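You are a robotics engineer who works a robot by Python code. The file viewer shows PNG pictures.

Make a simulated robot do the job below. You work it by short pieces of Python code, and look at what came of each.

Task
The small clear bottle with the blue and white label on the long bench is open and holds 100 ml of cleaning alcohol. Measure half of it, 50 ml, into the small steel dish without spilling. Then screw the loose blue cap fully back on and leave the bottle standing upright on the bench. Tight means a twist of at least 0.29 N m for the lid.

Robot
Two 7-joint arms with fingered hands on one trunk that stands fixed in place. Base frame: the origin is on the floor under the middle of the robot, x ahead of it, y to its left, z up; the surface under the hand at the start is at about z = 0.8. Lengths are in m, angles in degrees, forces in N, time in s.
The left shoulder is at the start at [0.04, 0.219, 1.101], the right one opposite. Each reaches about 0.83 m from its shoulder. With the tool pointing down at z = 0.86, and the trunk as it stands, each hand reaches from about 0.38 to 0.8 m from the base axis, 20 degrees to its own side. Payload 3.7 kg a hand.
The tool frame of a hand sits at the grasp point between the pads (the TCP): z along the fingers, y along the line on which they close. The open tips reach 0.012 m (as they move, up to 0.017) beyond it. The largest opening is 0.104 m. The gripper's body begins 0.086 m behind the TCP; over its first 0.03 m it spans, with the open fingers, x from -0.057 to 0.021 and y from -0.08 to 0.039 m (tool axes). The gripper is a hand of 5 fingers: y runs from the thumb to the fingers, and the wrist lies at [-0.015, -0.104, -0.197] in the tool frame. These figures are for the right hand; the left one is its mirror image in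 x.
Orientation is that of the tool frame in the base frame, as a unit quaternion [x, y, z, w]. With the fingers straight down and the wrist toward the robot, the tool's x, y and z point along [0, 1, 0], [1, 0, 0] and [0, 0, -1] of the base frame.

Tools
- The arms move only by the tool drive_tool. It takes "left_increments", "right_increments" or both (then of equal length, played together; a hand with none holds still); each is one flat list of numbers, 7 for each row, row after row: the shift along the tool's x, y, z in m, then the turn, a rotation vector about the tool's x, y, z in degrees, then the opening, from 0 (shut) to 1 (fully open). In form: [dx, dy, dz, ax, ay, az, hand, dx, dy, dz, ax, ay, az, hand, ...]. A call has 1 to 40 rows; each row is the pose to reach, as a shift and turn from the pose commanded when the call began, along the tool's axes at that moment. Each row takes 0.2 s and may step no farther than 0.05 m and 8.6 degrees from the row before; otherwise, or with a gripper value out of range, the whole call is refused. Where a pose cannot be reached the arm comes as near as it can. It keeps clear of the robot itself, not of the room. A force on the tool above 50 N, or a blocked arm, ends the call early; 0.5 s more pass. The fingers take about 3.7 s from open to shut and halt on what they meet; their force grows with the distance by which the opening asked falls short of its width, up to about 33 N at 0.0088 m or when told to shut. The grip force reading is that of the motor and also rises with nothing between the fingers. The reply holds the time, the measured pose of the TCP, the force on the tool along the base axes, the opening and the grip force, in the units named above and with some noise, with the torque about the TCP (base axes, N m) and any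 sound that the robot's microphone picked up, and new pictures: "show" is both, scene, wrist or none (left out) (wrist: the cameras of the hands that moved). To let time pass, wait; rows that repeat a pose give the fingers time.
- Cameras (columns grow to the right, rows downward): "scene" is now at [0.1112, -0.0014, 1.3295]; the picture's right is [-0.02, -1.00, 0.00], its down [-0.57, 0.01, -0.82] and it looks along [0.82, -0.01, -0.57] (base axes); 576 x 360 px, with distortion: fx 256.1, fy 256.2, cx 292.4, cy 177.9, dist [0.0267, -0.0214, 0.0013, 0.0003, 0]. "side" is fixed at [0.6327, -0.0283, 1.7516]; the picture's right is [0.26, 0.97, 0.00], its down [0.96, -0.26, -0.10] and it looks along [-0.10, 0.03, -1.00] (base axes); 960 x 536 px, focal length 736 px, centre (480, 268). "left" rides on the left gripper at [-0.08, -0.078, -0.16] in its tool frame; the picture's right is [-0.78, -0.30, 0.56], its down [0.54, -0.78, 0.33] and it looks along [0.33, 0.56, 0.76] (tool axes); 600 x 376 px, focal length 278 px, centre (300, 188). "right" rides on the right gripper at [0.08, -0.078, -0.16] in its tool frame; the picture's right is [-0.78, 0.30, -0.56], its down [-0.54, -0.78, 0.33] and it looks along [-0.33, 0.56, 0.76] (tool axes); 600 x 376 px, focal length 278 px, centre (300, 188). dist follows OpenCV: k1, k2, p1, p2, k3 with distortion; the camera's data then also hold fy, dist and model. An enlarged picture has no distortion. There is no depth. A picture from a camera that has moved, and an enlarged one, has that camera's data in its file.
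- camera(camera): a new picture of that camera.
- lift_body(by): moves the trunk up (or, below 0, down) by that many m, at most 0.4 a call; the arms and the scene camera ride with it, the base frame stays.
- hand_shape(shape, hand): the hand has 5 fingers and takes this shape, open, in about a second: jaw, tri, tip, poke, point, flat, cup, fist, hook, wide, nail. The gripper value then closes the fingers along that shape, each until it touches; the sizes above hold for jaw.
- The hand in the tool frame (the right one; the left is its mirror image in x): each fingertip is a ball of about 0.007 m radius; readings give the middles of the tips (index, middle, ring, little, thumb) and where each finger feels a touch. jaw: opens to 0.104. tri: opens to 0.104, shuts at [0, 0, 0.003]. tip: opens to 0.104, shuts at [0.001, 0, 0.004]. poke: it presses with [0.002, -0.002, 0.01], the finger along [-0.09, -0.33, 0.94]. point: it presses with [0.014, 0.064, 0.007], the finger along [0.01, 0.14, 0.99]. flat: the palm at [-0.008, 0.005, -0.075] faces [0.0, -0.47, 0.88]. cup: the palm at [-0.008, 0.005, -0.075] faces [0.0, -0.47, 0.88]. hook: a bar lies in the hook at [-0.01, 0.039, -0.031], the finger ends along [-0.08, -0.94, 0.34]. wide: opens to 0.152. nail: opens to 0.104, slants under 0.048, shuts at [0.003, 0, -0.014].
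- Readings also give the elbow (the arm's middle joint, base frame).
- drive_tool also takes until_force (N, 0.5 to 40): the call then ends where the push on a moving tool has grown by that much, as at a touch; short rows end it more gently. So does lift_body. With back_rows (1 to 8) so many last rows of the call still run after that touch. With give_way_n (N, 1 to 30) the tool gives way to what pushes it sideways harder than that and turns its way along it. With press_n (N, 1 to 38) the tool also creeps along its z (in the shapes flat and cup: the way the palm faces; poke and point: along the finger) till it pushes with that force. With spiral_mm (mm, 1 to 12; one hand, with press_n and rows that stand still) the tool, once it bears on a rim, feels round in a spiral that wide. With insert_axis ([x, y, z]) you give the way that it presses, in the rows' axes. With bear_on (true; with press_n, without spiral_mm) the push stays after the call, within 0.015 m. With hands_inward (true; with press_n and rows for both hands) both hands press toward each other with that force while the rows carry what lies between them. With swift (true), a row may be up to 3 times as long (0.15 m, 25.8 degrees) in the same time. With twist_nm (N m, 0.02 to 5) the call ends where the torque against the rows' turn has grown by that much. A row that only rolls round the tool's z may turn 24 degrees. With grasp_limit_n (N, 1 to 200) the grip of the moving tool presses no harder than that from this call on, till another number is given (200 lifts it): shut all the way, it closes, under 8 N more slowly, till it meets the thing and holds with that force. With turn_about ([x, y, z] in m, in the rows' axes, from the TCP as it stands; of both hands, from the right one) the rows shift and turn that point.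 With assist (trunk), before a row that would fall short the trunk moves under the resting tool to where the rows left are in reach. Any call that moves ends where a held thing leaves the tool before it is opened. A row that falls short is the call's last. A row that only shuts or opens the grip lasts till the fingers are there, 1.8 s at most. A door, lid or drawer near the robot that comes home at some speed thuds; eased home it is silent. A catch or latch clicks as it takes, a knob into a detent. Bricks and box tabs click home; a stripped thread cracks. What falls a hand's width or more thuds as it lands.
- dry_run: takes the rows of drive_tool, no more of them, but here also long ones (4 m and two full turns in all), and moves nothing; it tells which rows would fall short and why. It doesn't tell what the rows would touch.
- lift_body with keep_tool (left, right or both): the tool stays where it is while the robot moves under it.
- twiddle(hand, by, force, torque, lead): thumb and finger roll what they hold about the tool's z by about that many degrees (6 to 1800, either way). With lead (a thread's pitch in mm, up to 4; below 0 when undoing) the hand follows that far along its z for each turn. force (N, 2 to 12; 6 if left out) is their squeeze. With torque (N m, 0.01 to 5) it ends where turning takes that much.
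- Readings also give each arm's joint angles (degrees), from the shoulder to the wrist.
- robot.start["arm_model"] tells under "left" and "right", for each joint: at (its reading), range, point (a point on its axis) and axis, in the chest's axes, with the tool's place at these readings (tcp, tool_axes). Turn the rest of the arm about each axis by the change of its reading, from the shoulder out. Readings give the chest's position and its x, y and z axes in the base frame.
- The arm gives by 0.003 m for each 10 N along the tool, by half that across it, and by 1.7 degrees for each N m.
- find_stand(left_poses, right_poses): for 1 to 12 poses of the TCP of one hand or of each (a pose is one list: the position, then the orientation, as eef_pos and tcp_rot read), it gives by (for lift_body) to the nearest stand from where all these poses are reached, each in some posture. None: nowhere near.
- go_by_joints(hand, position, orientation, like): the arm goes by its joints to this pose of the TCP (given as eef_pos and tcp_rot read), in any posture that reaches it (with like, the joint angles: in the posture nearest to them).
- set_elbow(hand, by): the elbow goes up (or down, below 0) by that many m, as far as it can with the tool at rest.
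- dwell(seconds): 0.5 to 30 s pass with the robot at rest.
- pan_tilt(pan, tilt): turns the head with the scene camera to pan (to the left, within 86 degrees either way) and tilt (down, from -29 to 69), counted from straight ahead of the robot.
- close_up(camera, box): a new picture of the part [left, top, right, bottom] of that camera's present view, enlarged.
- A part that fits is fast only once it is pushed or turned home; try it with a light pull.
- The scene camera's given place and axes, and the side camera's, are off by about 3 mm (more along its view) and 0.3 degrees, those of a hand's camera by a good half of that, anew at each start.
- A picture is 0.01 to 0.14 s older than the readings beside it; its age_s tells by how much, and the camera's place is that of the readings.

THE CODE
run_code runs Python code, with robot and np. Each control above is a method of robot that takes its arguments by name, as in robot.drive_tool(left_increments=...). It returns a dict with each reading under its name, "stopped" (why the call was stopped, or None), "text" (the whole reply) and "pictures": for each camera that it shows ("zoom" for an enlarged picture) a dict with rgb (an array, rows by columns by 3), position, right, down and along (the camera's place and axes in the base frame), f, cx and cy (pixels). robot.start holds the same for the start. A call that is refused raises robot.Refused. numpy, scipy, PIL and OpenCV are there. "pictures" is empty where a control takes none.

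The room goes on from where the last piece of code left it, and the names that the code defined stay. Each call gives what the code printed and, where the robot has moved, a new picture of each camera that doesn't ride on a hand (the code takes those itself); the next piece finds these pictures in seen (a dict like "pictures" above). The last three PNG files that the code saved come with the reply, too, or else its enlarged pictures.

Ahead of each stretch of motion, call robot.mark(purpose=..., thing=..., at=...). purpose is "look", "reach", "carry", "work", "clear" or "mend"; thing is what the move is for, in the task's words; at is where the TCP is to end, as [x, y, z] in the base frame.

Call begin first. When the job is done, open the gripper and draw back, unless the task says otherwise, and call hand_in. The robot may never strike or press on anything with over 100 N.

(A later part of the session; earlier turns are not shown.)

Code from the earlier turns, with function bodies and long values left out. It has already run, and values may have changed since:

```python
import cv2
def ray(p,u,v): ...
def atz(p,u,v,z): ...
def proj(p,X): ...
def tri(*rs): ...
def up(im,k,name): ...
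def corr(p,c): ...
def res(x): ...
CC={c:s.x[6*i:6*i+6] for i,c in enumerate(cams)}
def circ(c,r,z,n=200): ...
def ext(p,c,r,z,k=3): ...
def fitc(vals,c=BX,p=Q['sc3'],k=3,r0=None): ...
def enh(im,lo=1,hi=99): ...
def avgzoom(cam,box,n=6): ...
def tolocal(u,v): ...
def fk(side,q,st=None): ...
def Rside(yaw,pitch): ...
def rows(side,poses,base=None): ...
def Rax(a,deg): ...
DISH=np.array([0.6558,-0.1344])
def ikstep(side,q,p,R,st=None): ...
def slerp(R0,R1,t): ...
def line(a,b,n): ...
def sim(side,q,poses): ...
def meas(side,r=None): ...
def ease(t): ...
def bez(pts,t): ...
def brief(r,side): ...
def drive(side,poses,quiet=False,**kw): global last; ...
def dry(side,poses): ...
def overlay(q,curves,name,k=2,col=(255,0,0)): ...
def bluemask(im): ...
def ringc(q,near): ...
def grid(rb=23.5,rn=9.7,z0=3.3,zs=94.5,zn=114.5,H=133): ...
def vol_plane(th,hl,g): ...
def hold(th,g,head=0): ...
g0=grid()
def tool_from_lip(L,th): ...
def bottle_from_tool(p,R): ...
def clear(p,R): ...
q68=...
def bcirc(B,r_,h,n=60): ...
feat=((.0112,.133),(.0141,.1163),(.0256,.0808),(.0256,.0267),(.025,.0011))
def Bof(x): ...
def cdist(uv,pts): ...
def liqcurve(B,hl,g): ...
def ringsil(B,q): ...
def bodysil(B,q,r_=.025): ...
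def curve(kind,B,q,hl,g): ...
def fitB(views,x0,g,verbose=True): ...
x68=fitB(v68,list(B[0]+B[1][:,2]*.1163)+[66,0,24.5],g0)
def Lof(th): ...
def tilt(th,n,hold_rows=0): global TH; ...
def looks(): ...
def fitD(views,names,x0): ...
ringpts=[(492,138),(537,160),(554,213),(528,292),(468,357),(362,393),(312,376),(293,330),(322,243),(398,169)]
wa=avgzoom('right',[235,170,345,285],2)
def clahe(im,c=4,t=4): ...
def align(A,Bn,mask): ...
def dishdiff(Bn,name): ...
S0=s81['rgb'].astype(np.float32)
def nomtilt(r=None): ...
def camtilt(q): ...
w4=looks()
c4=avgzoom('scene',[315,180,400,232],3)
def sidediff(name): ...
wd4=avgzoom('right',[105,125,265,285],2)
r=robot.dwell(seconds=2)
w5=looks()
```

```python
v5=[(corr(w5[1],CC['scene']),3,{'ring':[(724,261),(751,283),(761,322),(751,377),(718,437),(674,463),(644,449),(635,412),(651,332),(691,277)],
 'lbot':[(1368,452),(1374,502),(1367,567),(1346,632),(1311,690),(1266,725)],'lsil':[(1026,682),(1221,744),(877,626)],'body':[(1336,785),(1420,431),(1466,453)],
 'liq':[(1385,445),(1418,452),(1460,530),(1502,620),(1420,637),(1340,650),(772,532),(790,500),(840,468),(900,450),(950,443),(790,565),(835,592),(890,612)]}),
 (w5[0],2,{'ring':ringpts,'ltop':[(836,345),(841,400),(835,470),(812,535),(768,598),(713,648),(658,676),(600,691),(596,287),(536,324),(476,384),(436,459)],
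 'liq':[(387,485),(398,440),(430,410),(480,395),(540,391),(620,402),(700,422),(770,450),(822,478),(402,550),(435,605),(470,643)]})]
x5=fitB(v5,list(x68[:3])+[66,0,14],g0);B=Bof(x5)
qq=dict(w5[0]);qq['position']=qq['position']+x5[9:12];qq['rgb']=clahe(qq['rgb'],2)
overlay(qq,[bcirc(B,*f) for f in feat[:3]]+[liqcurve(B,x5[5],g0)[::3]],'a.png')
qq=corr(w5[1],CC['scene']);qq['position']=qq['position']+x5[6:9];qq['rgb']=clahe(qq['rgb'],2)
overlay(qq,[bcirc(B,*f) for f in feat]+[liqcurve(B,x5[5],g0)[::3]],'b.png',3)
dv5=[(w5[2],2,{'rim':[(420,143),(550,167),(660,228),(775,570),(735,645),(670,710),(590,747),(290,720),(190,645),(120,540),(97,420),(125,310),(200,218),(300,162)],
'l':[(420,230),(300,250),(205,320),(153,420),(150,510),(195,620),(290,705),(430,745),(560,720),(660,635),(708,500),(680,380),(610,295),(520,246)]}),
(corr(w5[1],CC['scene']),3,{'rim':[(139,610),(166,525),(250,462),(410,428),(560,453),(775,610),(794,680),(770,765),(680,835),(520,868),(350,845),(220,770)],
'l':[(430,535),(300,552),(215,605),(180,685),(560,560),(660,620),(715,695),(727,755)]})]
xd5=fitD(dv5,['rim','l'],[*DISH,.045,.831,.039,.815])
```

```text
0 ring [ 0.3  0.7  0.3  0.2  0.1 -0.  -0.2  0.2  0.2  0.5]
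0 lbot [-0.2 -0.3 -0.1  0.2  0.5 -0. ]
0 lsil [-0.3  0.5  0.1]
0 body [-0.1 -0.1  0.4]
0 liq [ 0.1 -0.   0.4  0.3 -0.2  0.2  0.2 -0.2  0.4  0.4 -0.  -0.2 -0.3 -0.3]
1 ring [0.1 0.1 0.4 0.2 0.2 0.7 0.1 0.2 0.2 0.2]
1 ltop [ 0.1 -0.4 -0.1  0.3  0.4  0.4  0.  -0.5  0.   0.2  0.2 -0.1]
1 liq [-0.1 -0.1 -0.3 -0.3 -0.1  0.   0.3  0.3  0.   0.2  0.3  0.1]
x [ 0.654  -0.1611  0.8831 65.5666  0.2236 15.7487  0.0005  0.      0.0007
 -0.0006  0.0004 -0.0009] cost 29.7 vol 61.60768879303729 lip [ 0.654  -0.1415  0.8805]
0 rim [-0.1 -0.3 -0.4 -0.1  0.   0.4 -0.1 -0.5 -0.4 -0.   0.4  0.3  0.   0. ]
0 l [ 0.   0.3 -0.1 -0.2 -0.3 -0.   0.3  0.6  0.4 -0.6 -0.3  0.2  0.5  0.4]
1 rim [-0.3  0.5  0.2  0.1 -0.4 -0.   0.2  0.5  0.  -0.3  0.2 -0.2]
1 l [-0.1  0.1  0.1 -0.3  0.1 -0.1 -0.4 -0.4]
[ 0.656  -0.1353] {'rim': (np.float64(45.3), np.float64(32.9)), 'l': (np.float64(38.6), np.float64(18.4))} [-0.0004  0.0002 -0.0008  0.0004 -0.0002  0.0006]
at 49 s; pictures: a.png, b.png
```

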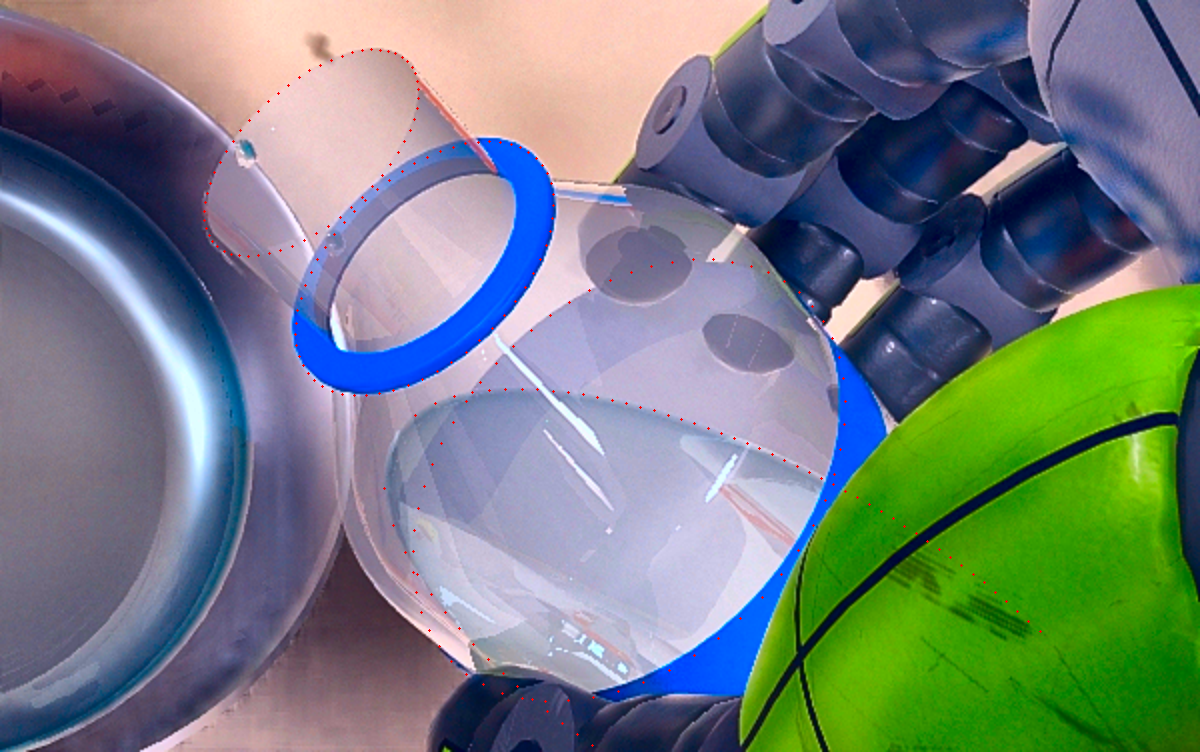

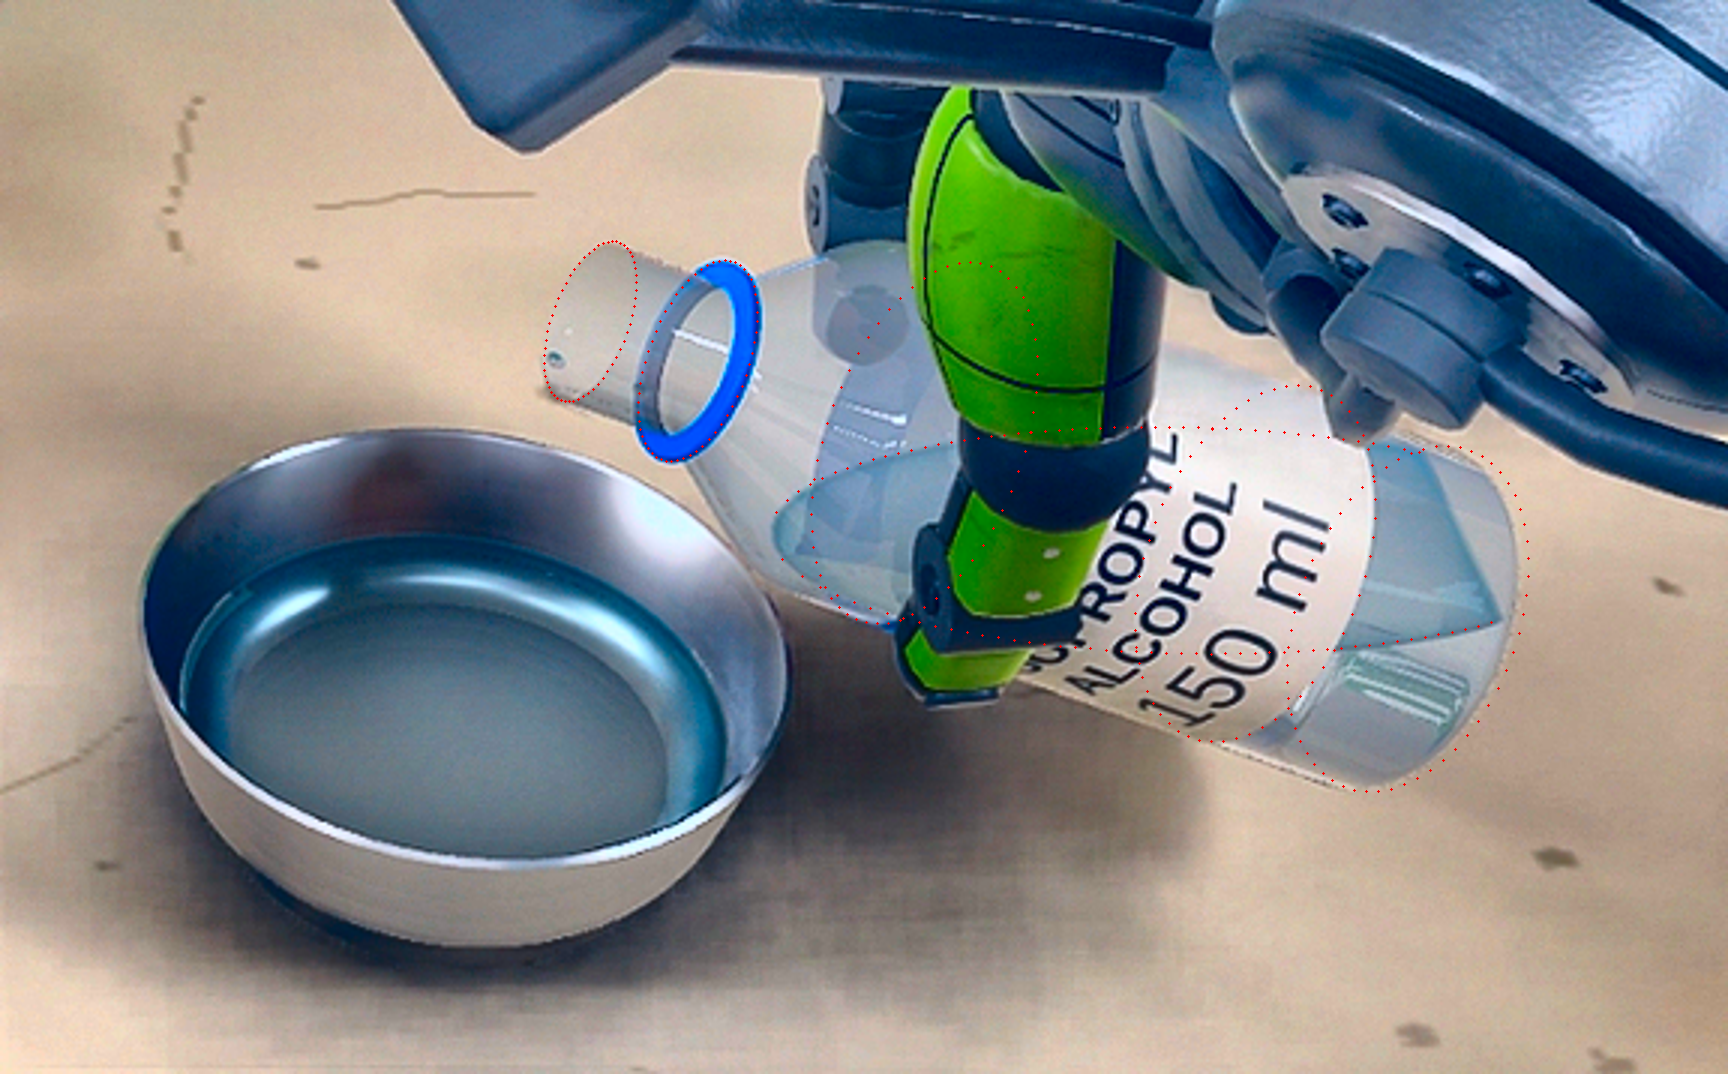

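```python
def edge_rel(q):
    # height of the pool's far edge against the picture c4, in px
    a=cv2.GaussianBlur(c4['rgb'].astype(np.float32).mean(2),(0,0),.8);b=cv2.GaussianBlur(q['rgb'].astype(np.float32).mean(2),(0,0),.8);out=[]
    def e(im,u,lo,hi):
        g=np.diff(im[:,u],2);i=lo+np.argmax(g[lo:hi]);y=g[i-1:i+2];return i+1+.5*(y[0]-y[2])/(y[0]-2*y[1]+y[2]-1e-9)
    for u in range(112,160):out.append(e(a,u,172,186)-e(b,u,168,186))
    return float(np.median(out))
print('before',edge_rel(w4[1]),edge_rel(w5[1]))
import time
ths=[68+(86-68)*ease(t*.8)/ease(.8) for t in np.linspace(0,1,13)[1:]]+[86+(92.6-86)*(1-(1-t)**2) for t in np.linspace(0,1,13)[1:]]
path=[tool_from_lip(Lof(a),a) for a in ths]
robot.mark(purpose='work',thing='pour 50 ml of alcohol into the small steel dish',at=path[-1][0].tolist())
r=drive('right',path,quiet=True);TH=92.6;t0=r['time'];mon=[]
for i in range(12):
    r=robot.dwell(seconds=1);last=r
    q=avgzoom('scene',[315,180,400,232],1);mon.append(q);d=edge_rel(q);print(r['time'],round(nomtilt(),2),round(d,2))
    if (d>=5.3 and i>1) or r['time']-t0>9.5:break
tilt(68,14)
r=robot.dwell(seconds=1.5);last=r
w6=looks();up(mon[-1]['rgb'],3,'c.png')
```

```text
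before -0.1456008218228817 0.9589181814808398
   err [-0.2     0.5768 -1.2628] [-0.2336  0.174  -0.0777]
54.7 92.68 1.37
55.7 92.68 2.3
56.8 92.68 2.38
57.8 92.68 2.56
58.8 92.68 3.0
59.8 92.68 1.59
60.8 92.68 1.58
61.8 92.68 1.59
62.8 92.68 1.62
63.8 92.68 1.6
t 66.8 stopped None
   right_eef_pos [0.6567, -0.1958, 0.8645]
   right_tcp_rot [0.73, 0.677, 0.078, 0.059]
   right_wrist_force [-0.2, 0.4, -1.0]
   right_wrist_torque [0.03, 0.0, 0.03]
   right_grip_width 0.0356
   right_gripper_force 20.4
   right_shape jaw
   right_fingertips [[0.0058, 0.0259, 0.0047], [-0.0116, 0.0272, 0.0056], [-0.0273, 0.0248, -0.0002], [-0.0427, 0.0197, -0.0116], [0.001, -0.0309, 0.0027]]
   right_touch [[0.0061, 0.0219, 0.0039], [-0.0109, 0.0217, 0.0039], [-0.0263, 0.0197, 0.0018], None, [0.0006, -0.027, 0.0045]]
   right_joint angles [71.2, 37.7, -72.6, 85.1, -143.1, 62.7, -122.2]
   right_elbow [0.293, -0.397, 1.0242]
   right joints allow a turn about the tool's z of [100.0, -30.0]
   chest position [0.0024, -0.0, 1.1018]
   err [-1.1     0.3539 -1.3842] [ 0.0055  0.1037 -0.0425]
at 68 s; pictures: scene, side, a.png, b.png, c.png
```

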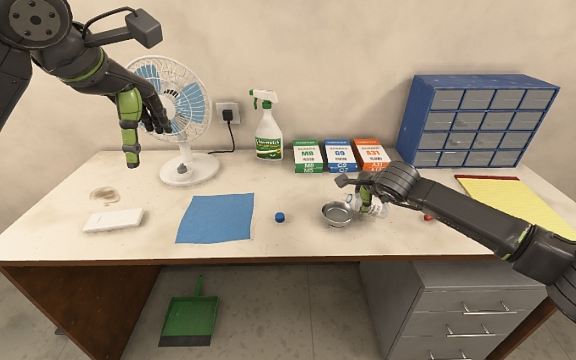

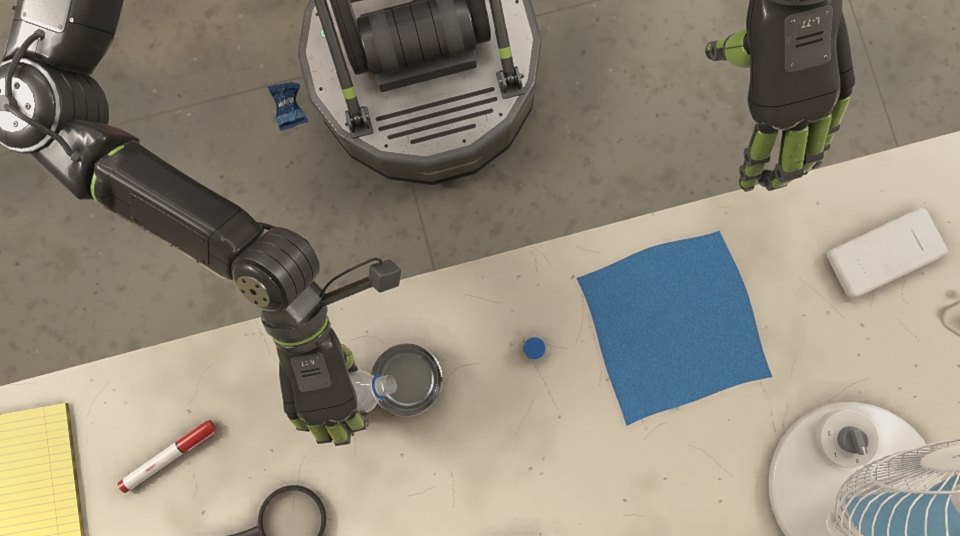

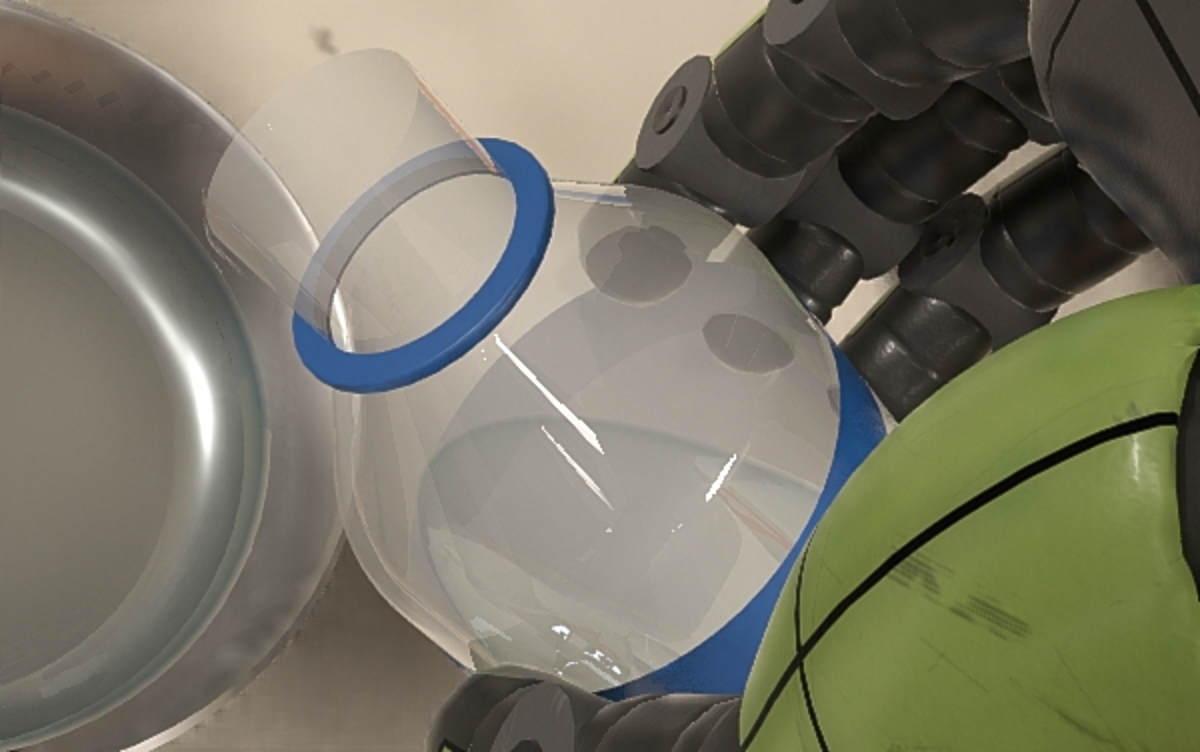

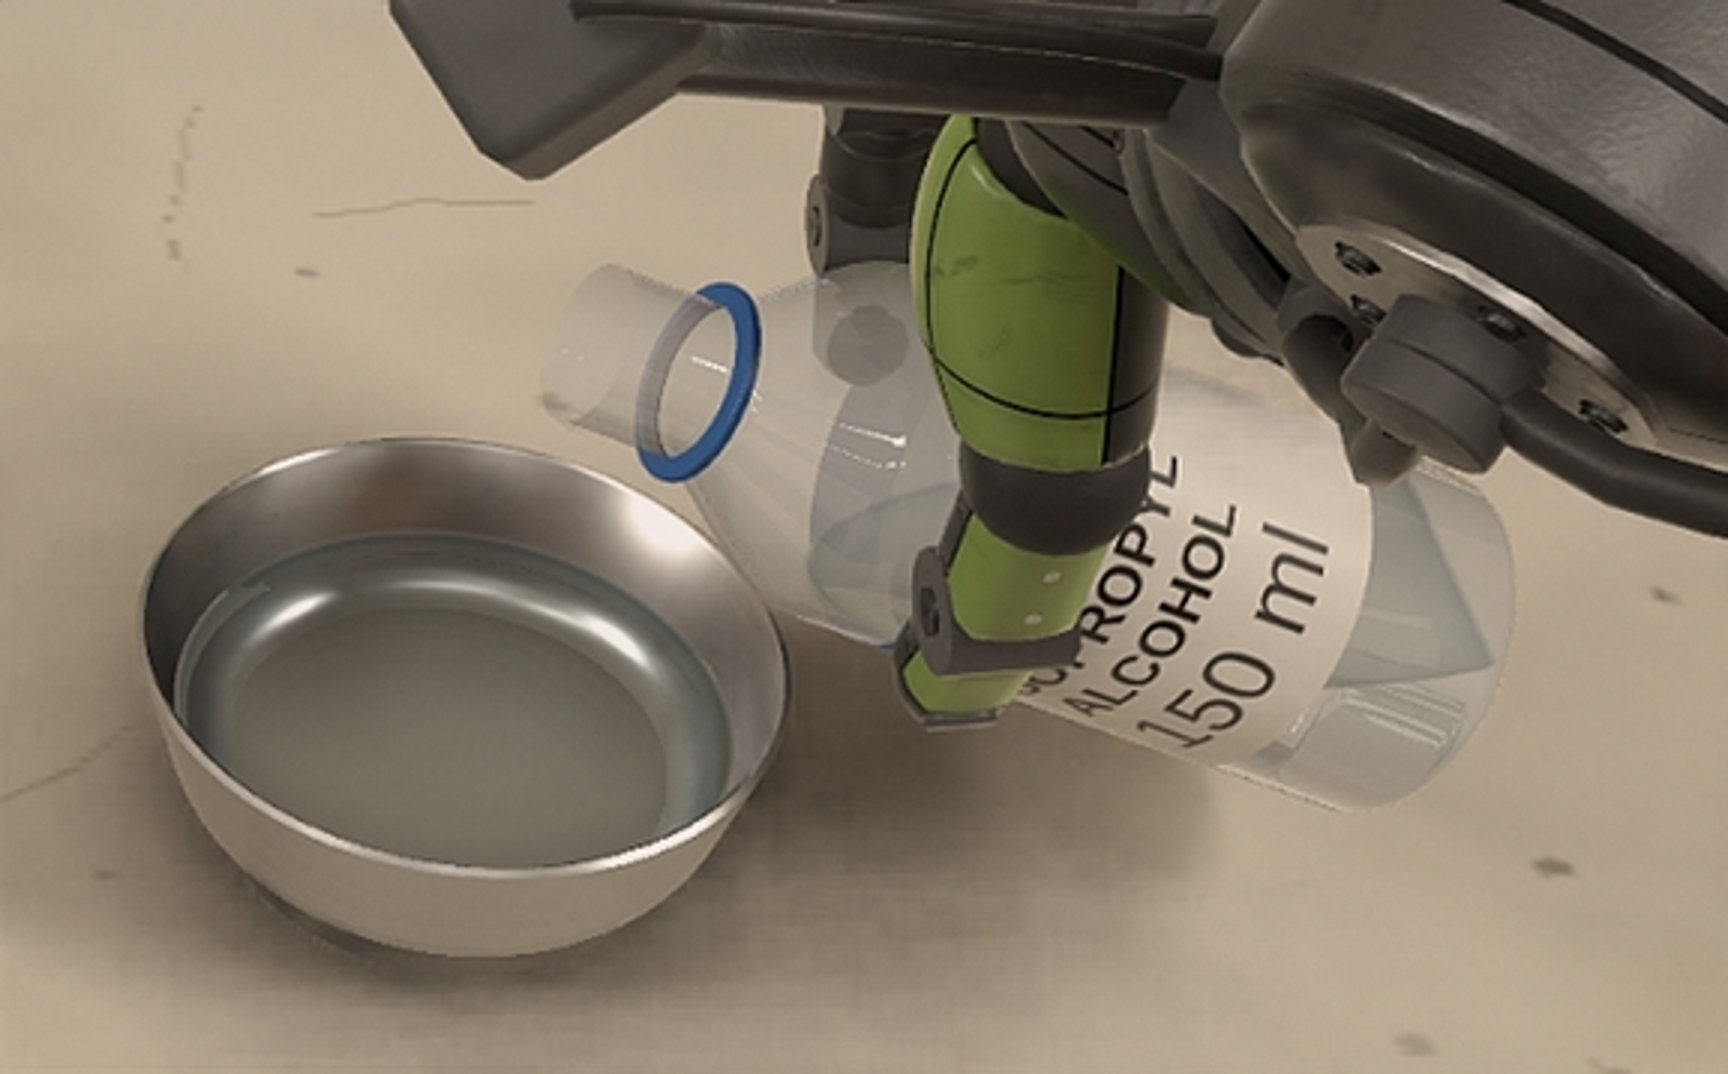

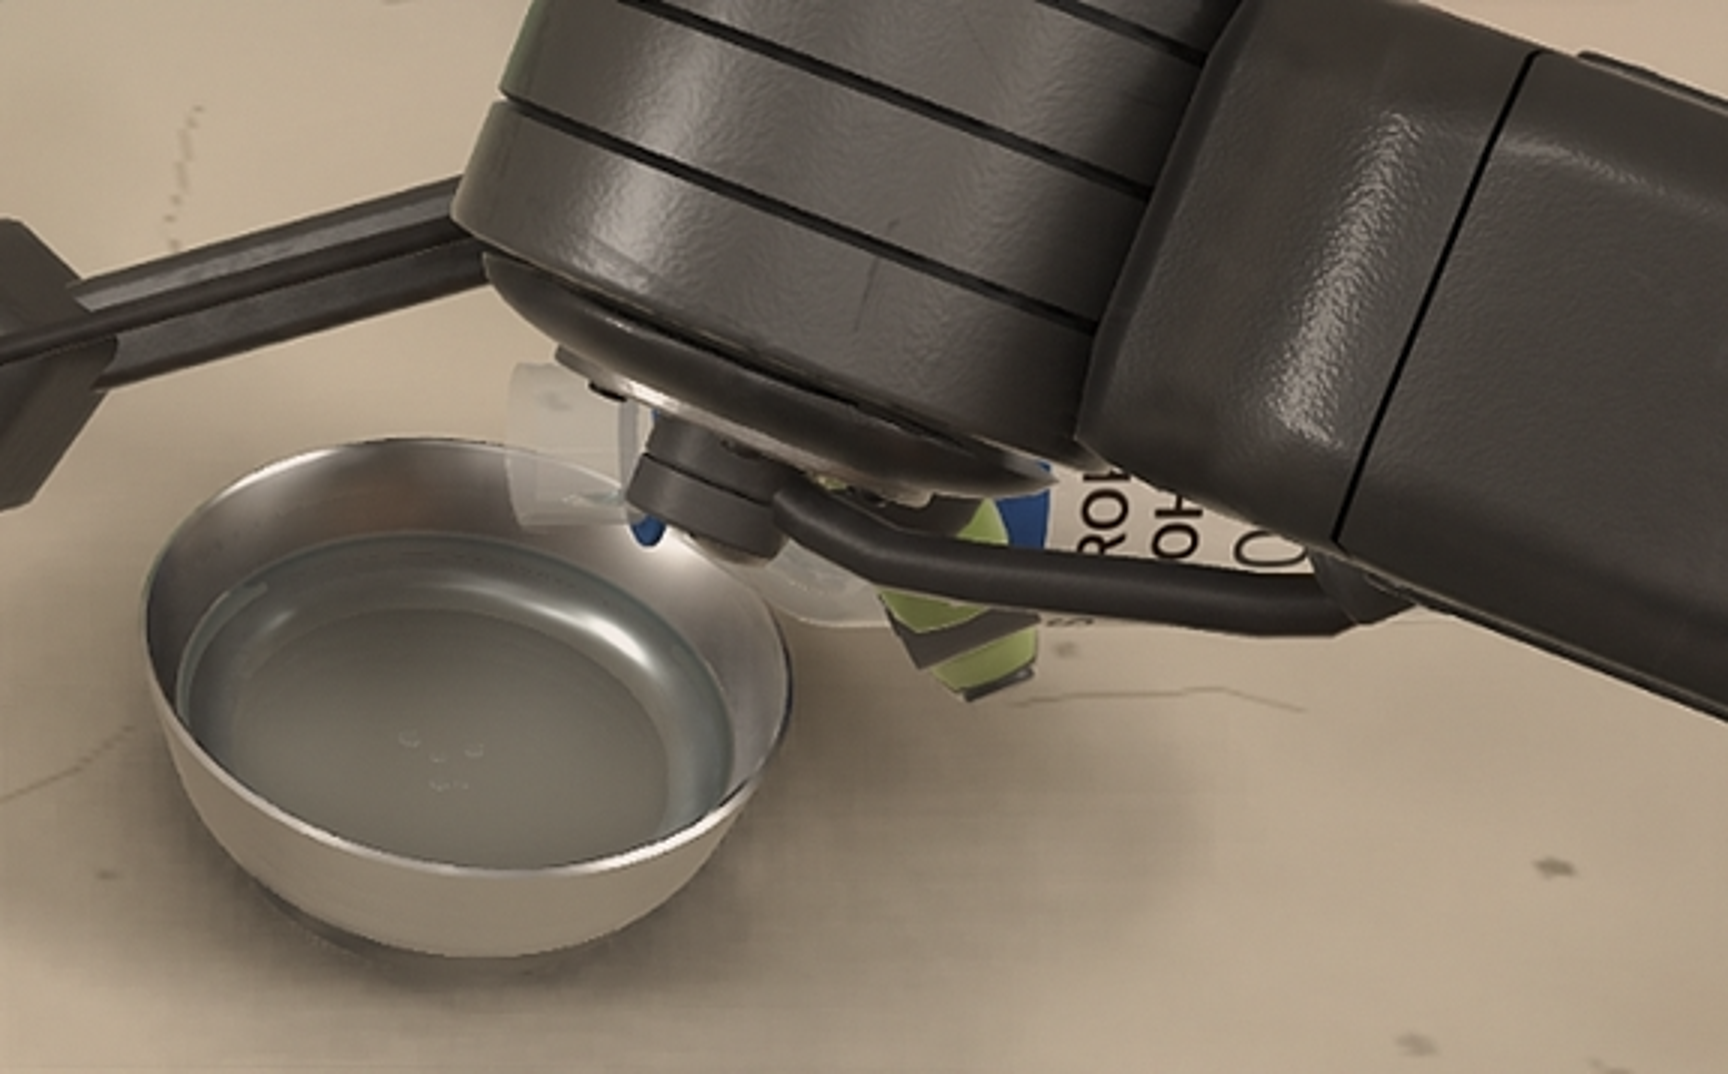

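```python
v6=[(corr(w6[1],CC['scene']),3,{'ring':[(724,282),(751,304),(762,343),(752,398),(719,457),(675,483),(645,469),(636,432),(652,353),(692,298)],
 'lbot':[(1370,490),(1373,525),(1365,590),(1344,655),(1309,712),(1263,748)],'lsil':[(1024,704),(1218,766),(877,647)],'body':[(1333,807),(1462,477)],
 'liq':[(1408,482),(1448,565),(1493,665),(1410,680),(1325,688),(808,560),(825,530),(870,503),(915,490),(950,483),(820,590),(850,610),(890,627)]}),
 (w6[0],2,{'ring':ringpts,'ltop':[(836,345),(841,400),(835,470),(812,535),(768,598),(713,648),(658,676),(600,691),(596,287),(536,324),(476,384),(436,459)],
 'liq':[(419,505),(428,465),(460,435),(510,420),(570,415),(630,423),(700,440),(770,466),(820,488),(428,555),(452,605),(490,650)]})]
x6=fitB(v6,list(x68[:3])+[66,0,13],g0);B=Bof(x6)
qq=dict(w6[0]);qq['position']=qq['position']+x6[9:12];qq['rgb']=clahe(qq['rgb'],2)
overlay(qq,[bcirc(B,*f) for f in feat[:3]]+[liqcurve(B,x6[5],g0)[::3]],'a.png')
qq=corr(w6[1],CC['scene']);qq['position']=qq['position']+x6[6:9];qq['rgb']=clahe(qq['rgb'],2)
overlay(qq,[bcirc(B,*f) for f in feat]+[liqcurve(B,x6[5],g0)[::3]],'b.png',3)
up(clahe(w6[2]['rgb'],2),2,'c.png')
```

```text
0 ring [ 0.3  0.9  0.3  0.1  0.1 -0.  -0.2  0.1  0.2  0.5]
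0 lbot [-0.3 -0.3 -0.2  0.2  0.4 -0. ]
0 lsil [-0.5  0.4  0.1]
0 body [-0.1  0.6]
0 liq [ 0.1  0.3  0.1  0.1  0.2 -0.1  0.2  0.4  0.1 -0.1 -0.3 -0.8 -1.1]
1 ring [ 0.2  0.2  0.4  0.1  0.1  0.5 -0.   0.1  0.1  0.2]
1 ltop [-0.  -0.4 -0.   0.4  0.5  0.5  0.1 -0.3  0.1  0.2  0.3 -0. ]
1 liq [-0.1  0.  -0.  -0.1  0.1  0.1  0.2  0.1  0.1 -0.   0.2 -0.1]
x [ 0.6531 -0.1617  0.8816 65.3793 -0.0424 13.6211 -0.0002  0.      0.0009
  0.0002 -0.     -0.001 ] cost 39.2 vol 53.42051318179889 lip [ 0.6532 -0.1421  0.879 ]
at 68 s; pictures: a.png, b.png, c.png
```

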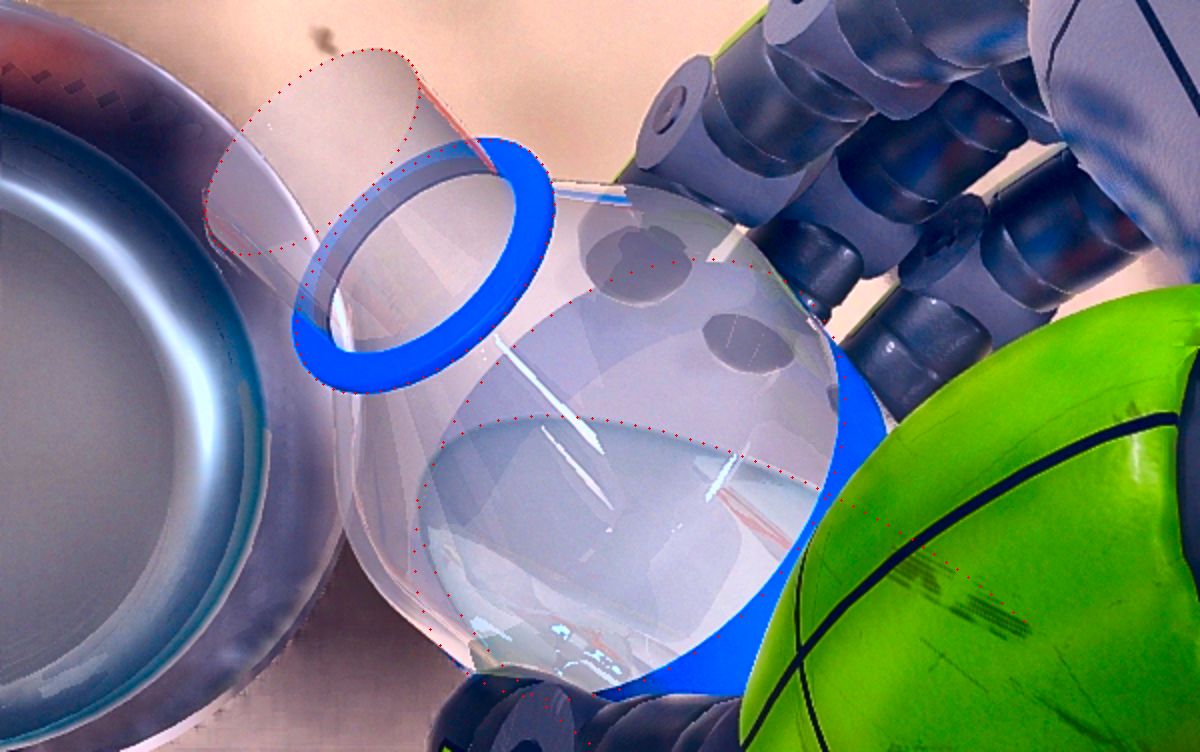

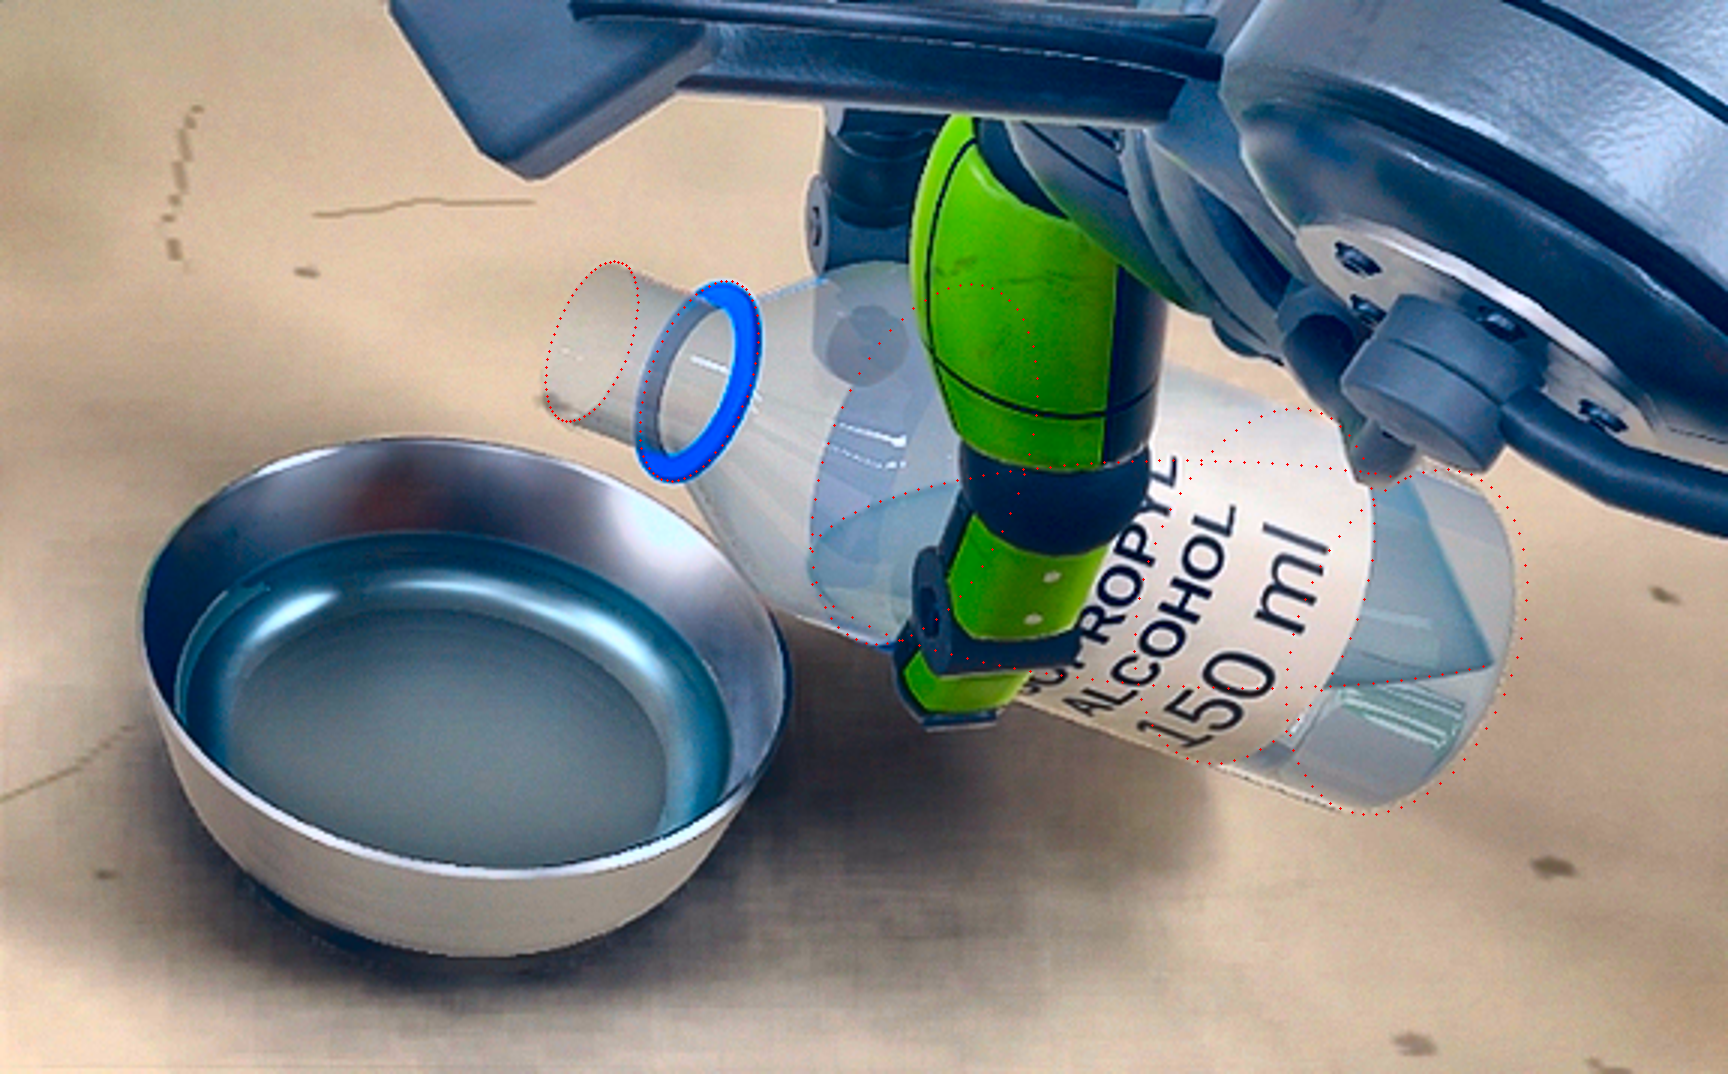

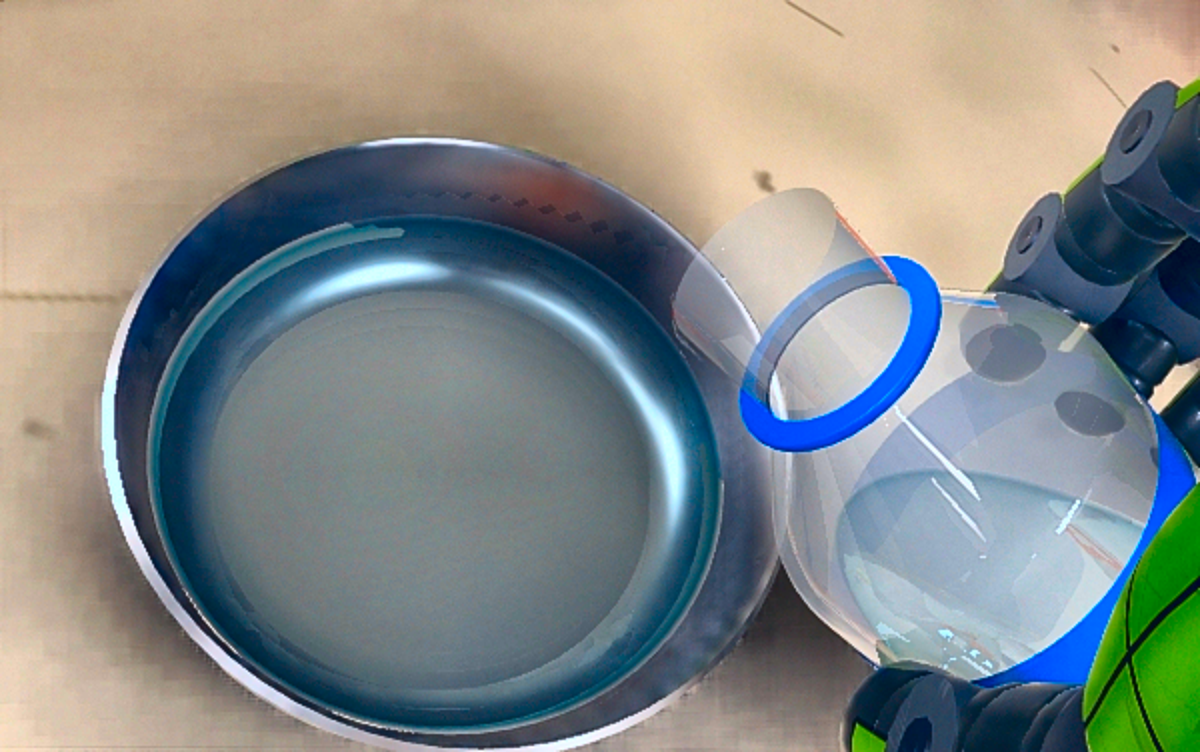

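```python
ths=[68+(93.1-68)*ease(t)**0.85 for t in np.linspace(0,1,21)[1:]]
path=[tool_from_lip(Lof(a),a) for a in ths]
robot.mark(purpose='work',thing='pour 50 ml of alcohol into the small steel dish',at=path[-1][0].tolist())
r=drive('right',path,quiet=True);TH=93.1;print(nomtilt())
r=robot.dwell(seconds=4);last=r;print(nomtilt())
w7=looks()
up(np.vstack([clahe(w[1]['rgb'],2)[135:215,60:240] for w in(w5,w6,w7)]),6,'c.png')
```

```text
err [-0.3     0.1634 -0.8176] [-0.154   0.1089 -0.0262]
93.25399835726635
93.09624781756477
at 76 s; pictures: scene, side, a.png, b.png, c.png
```

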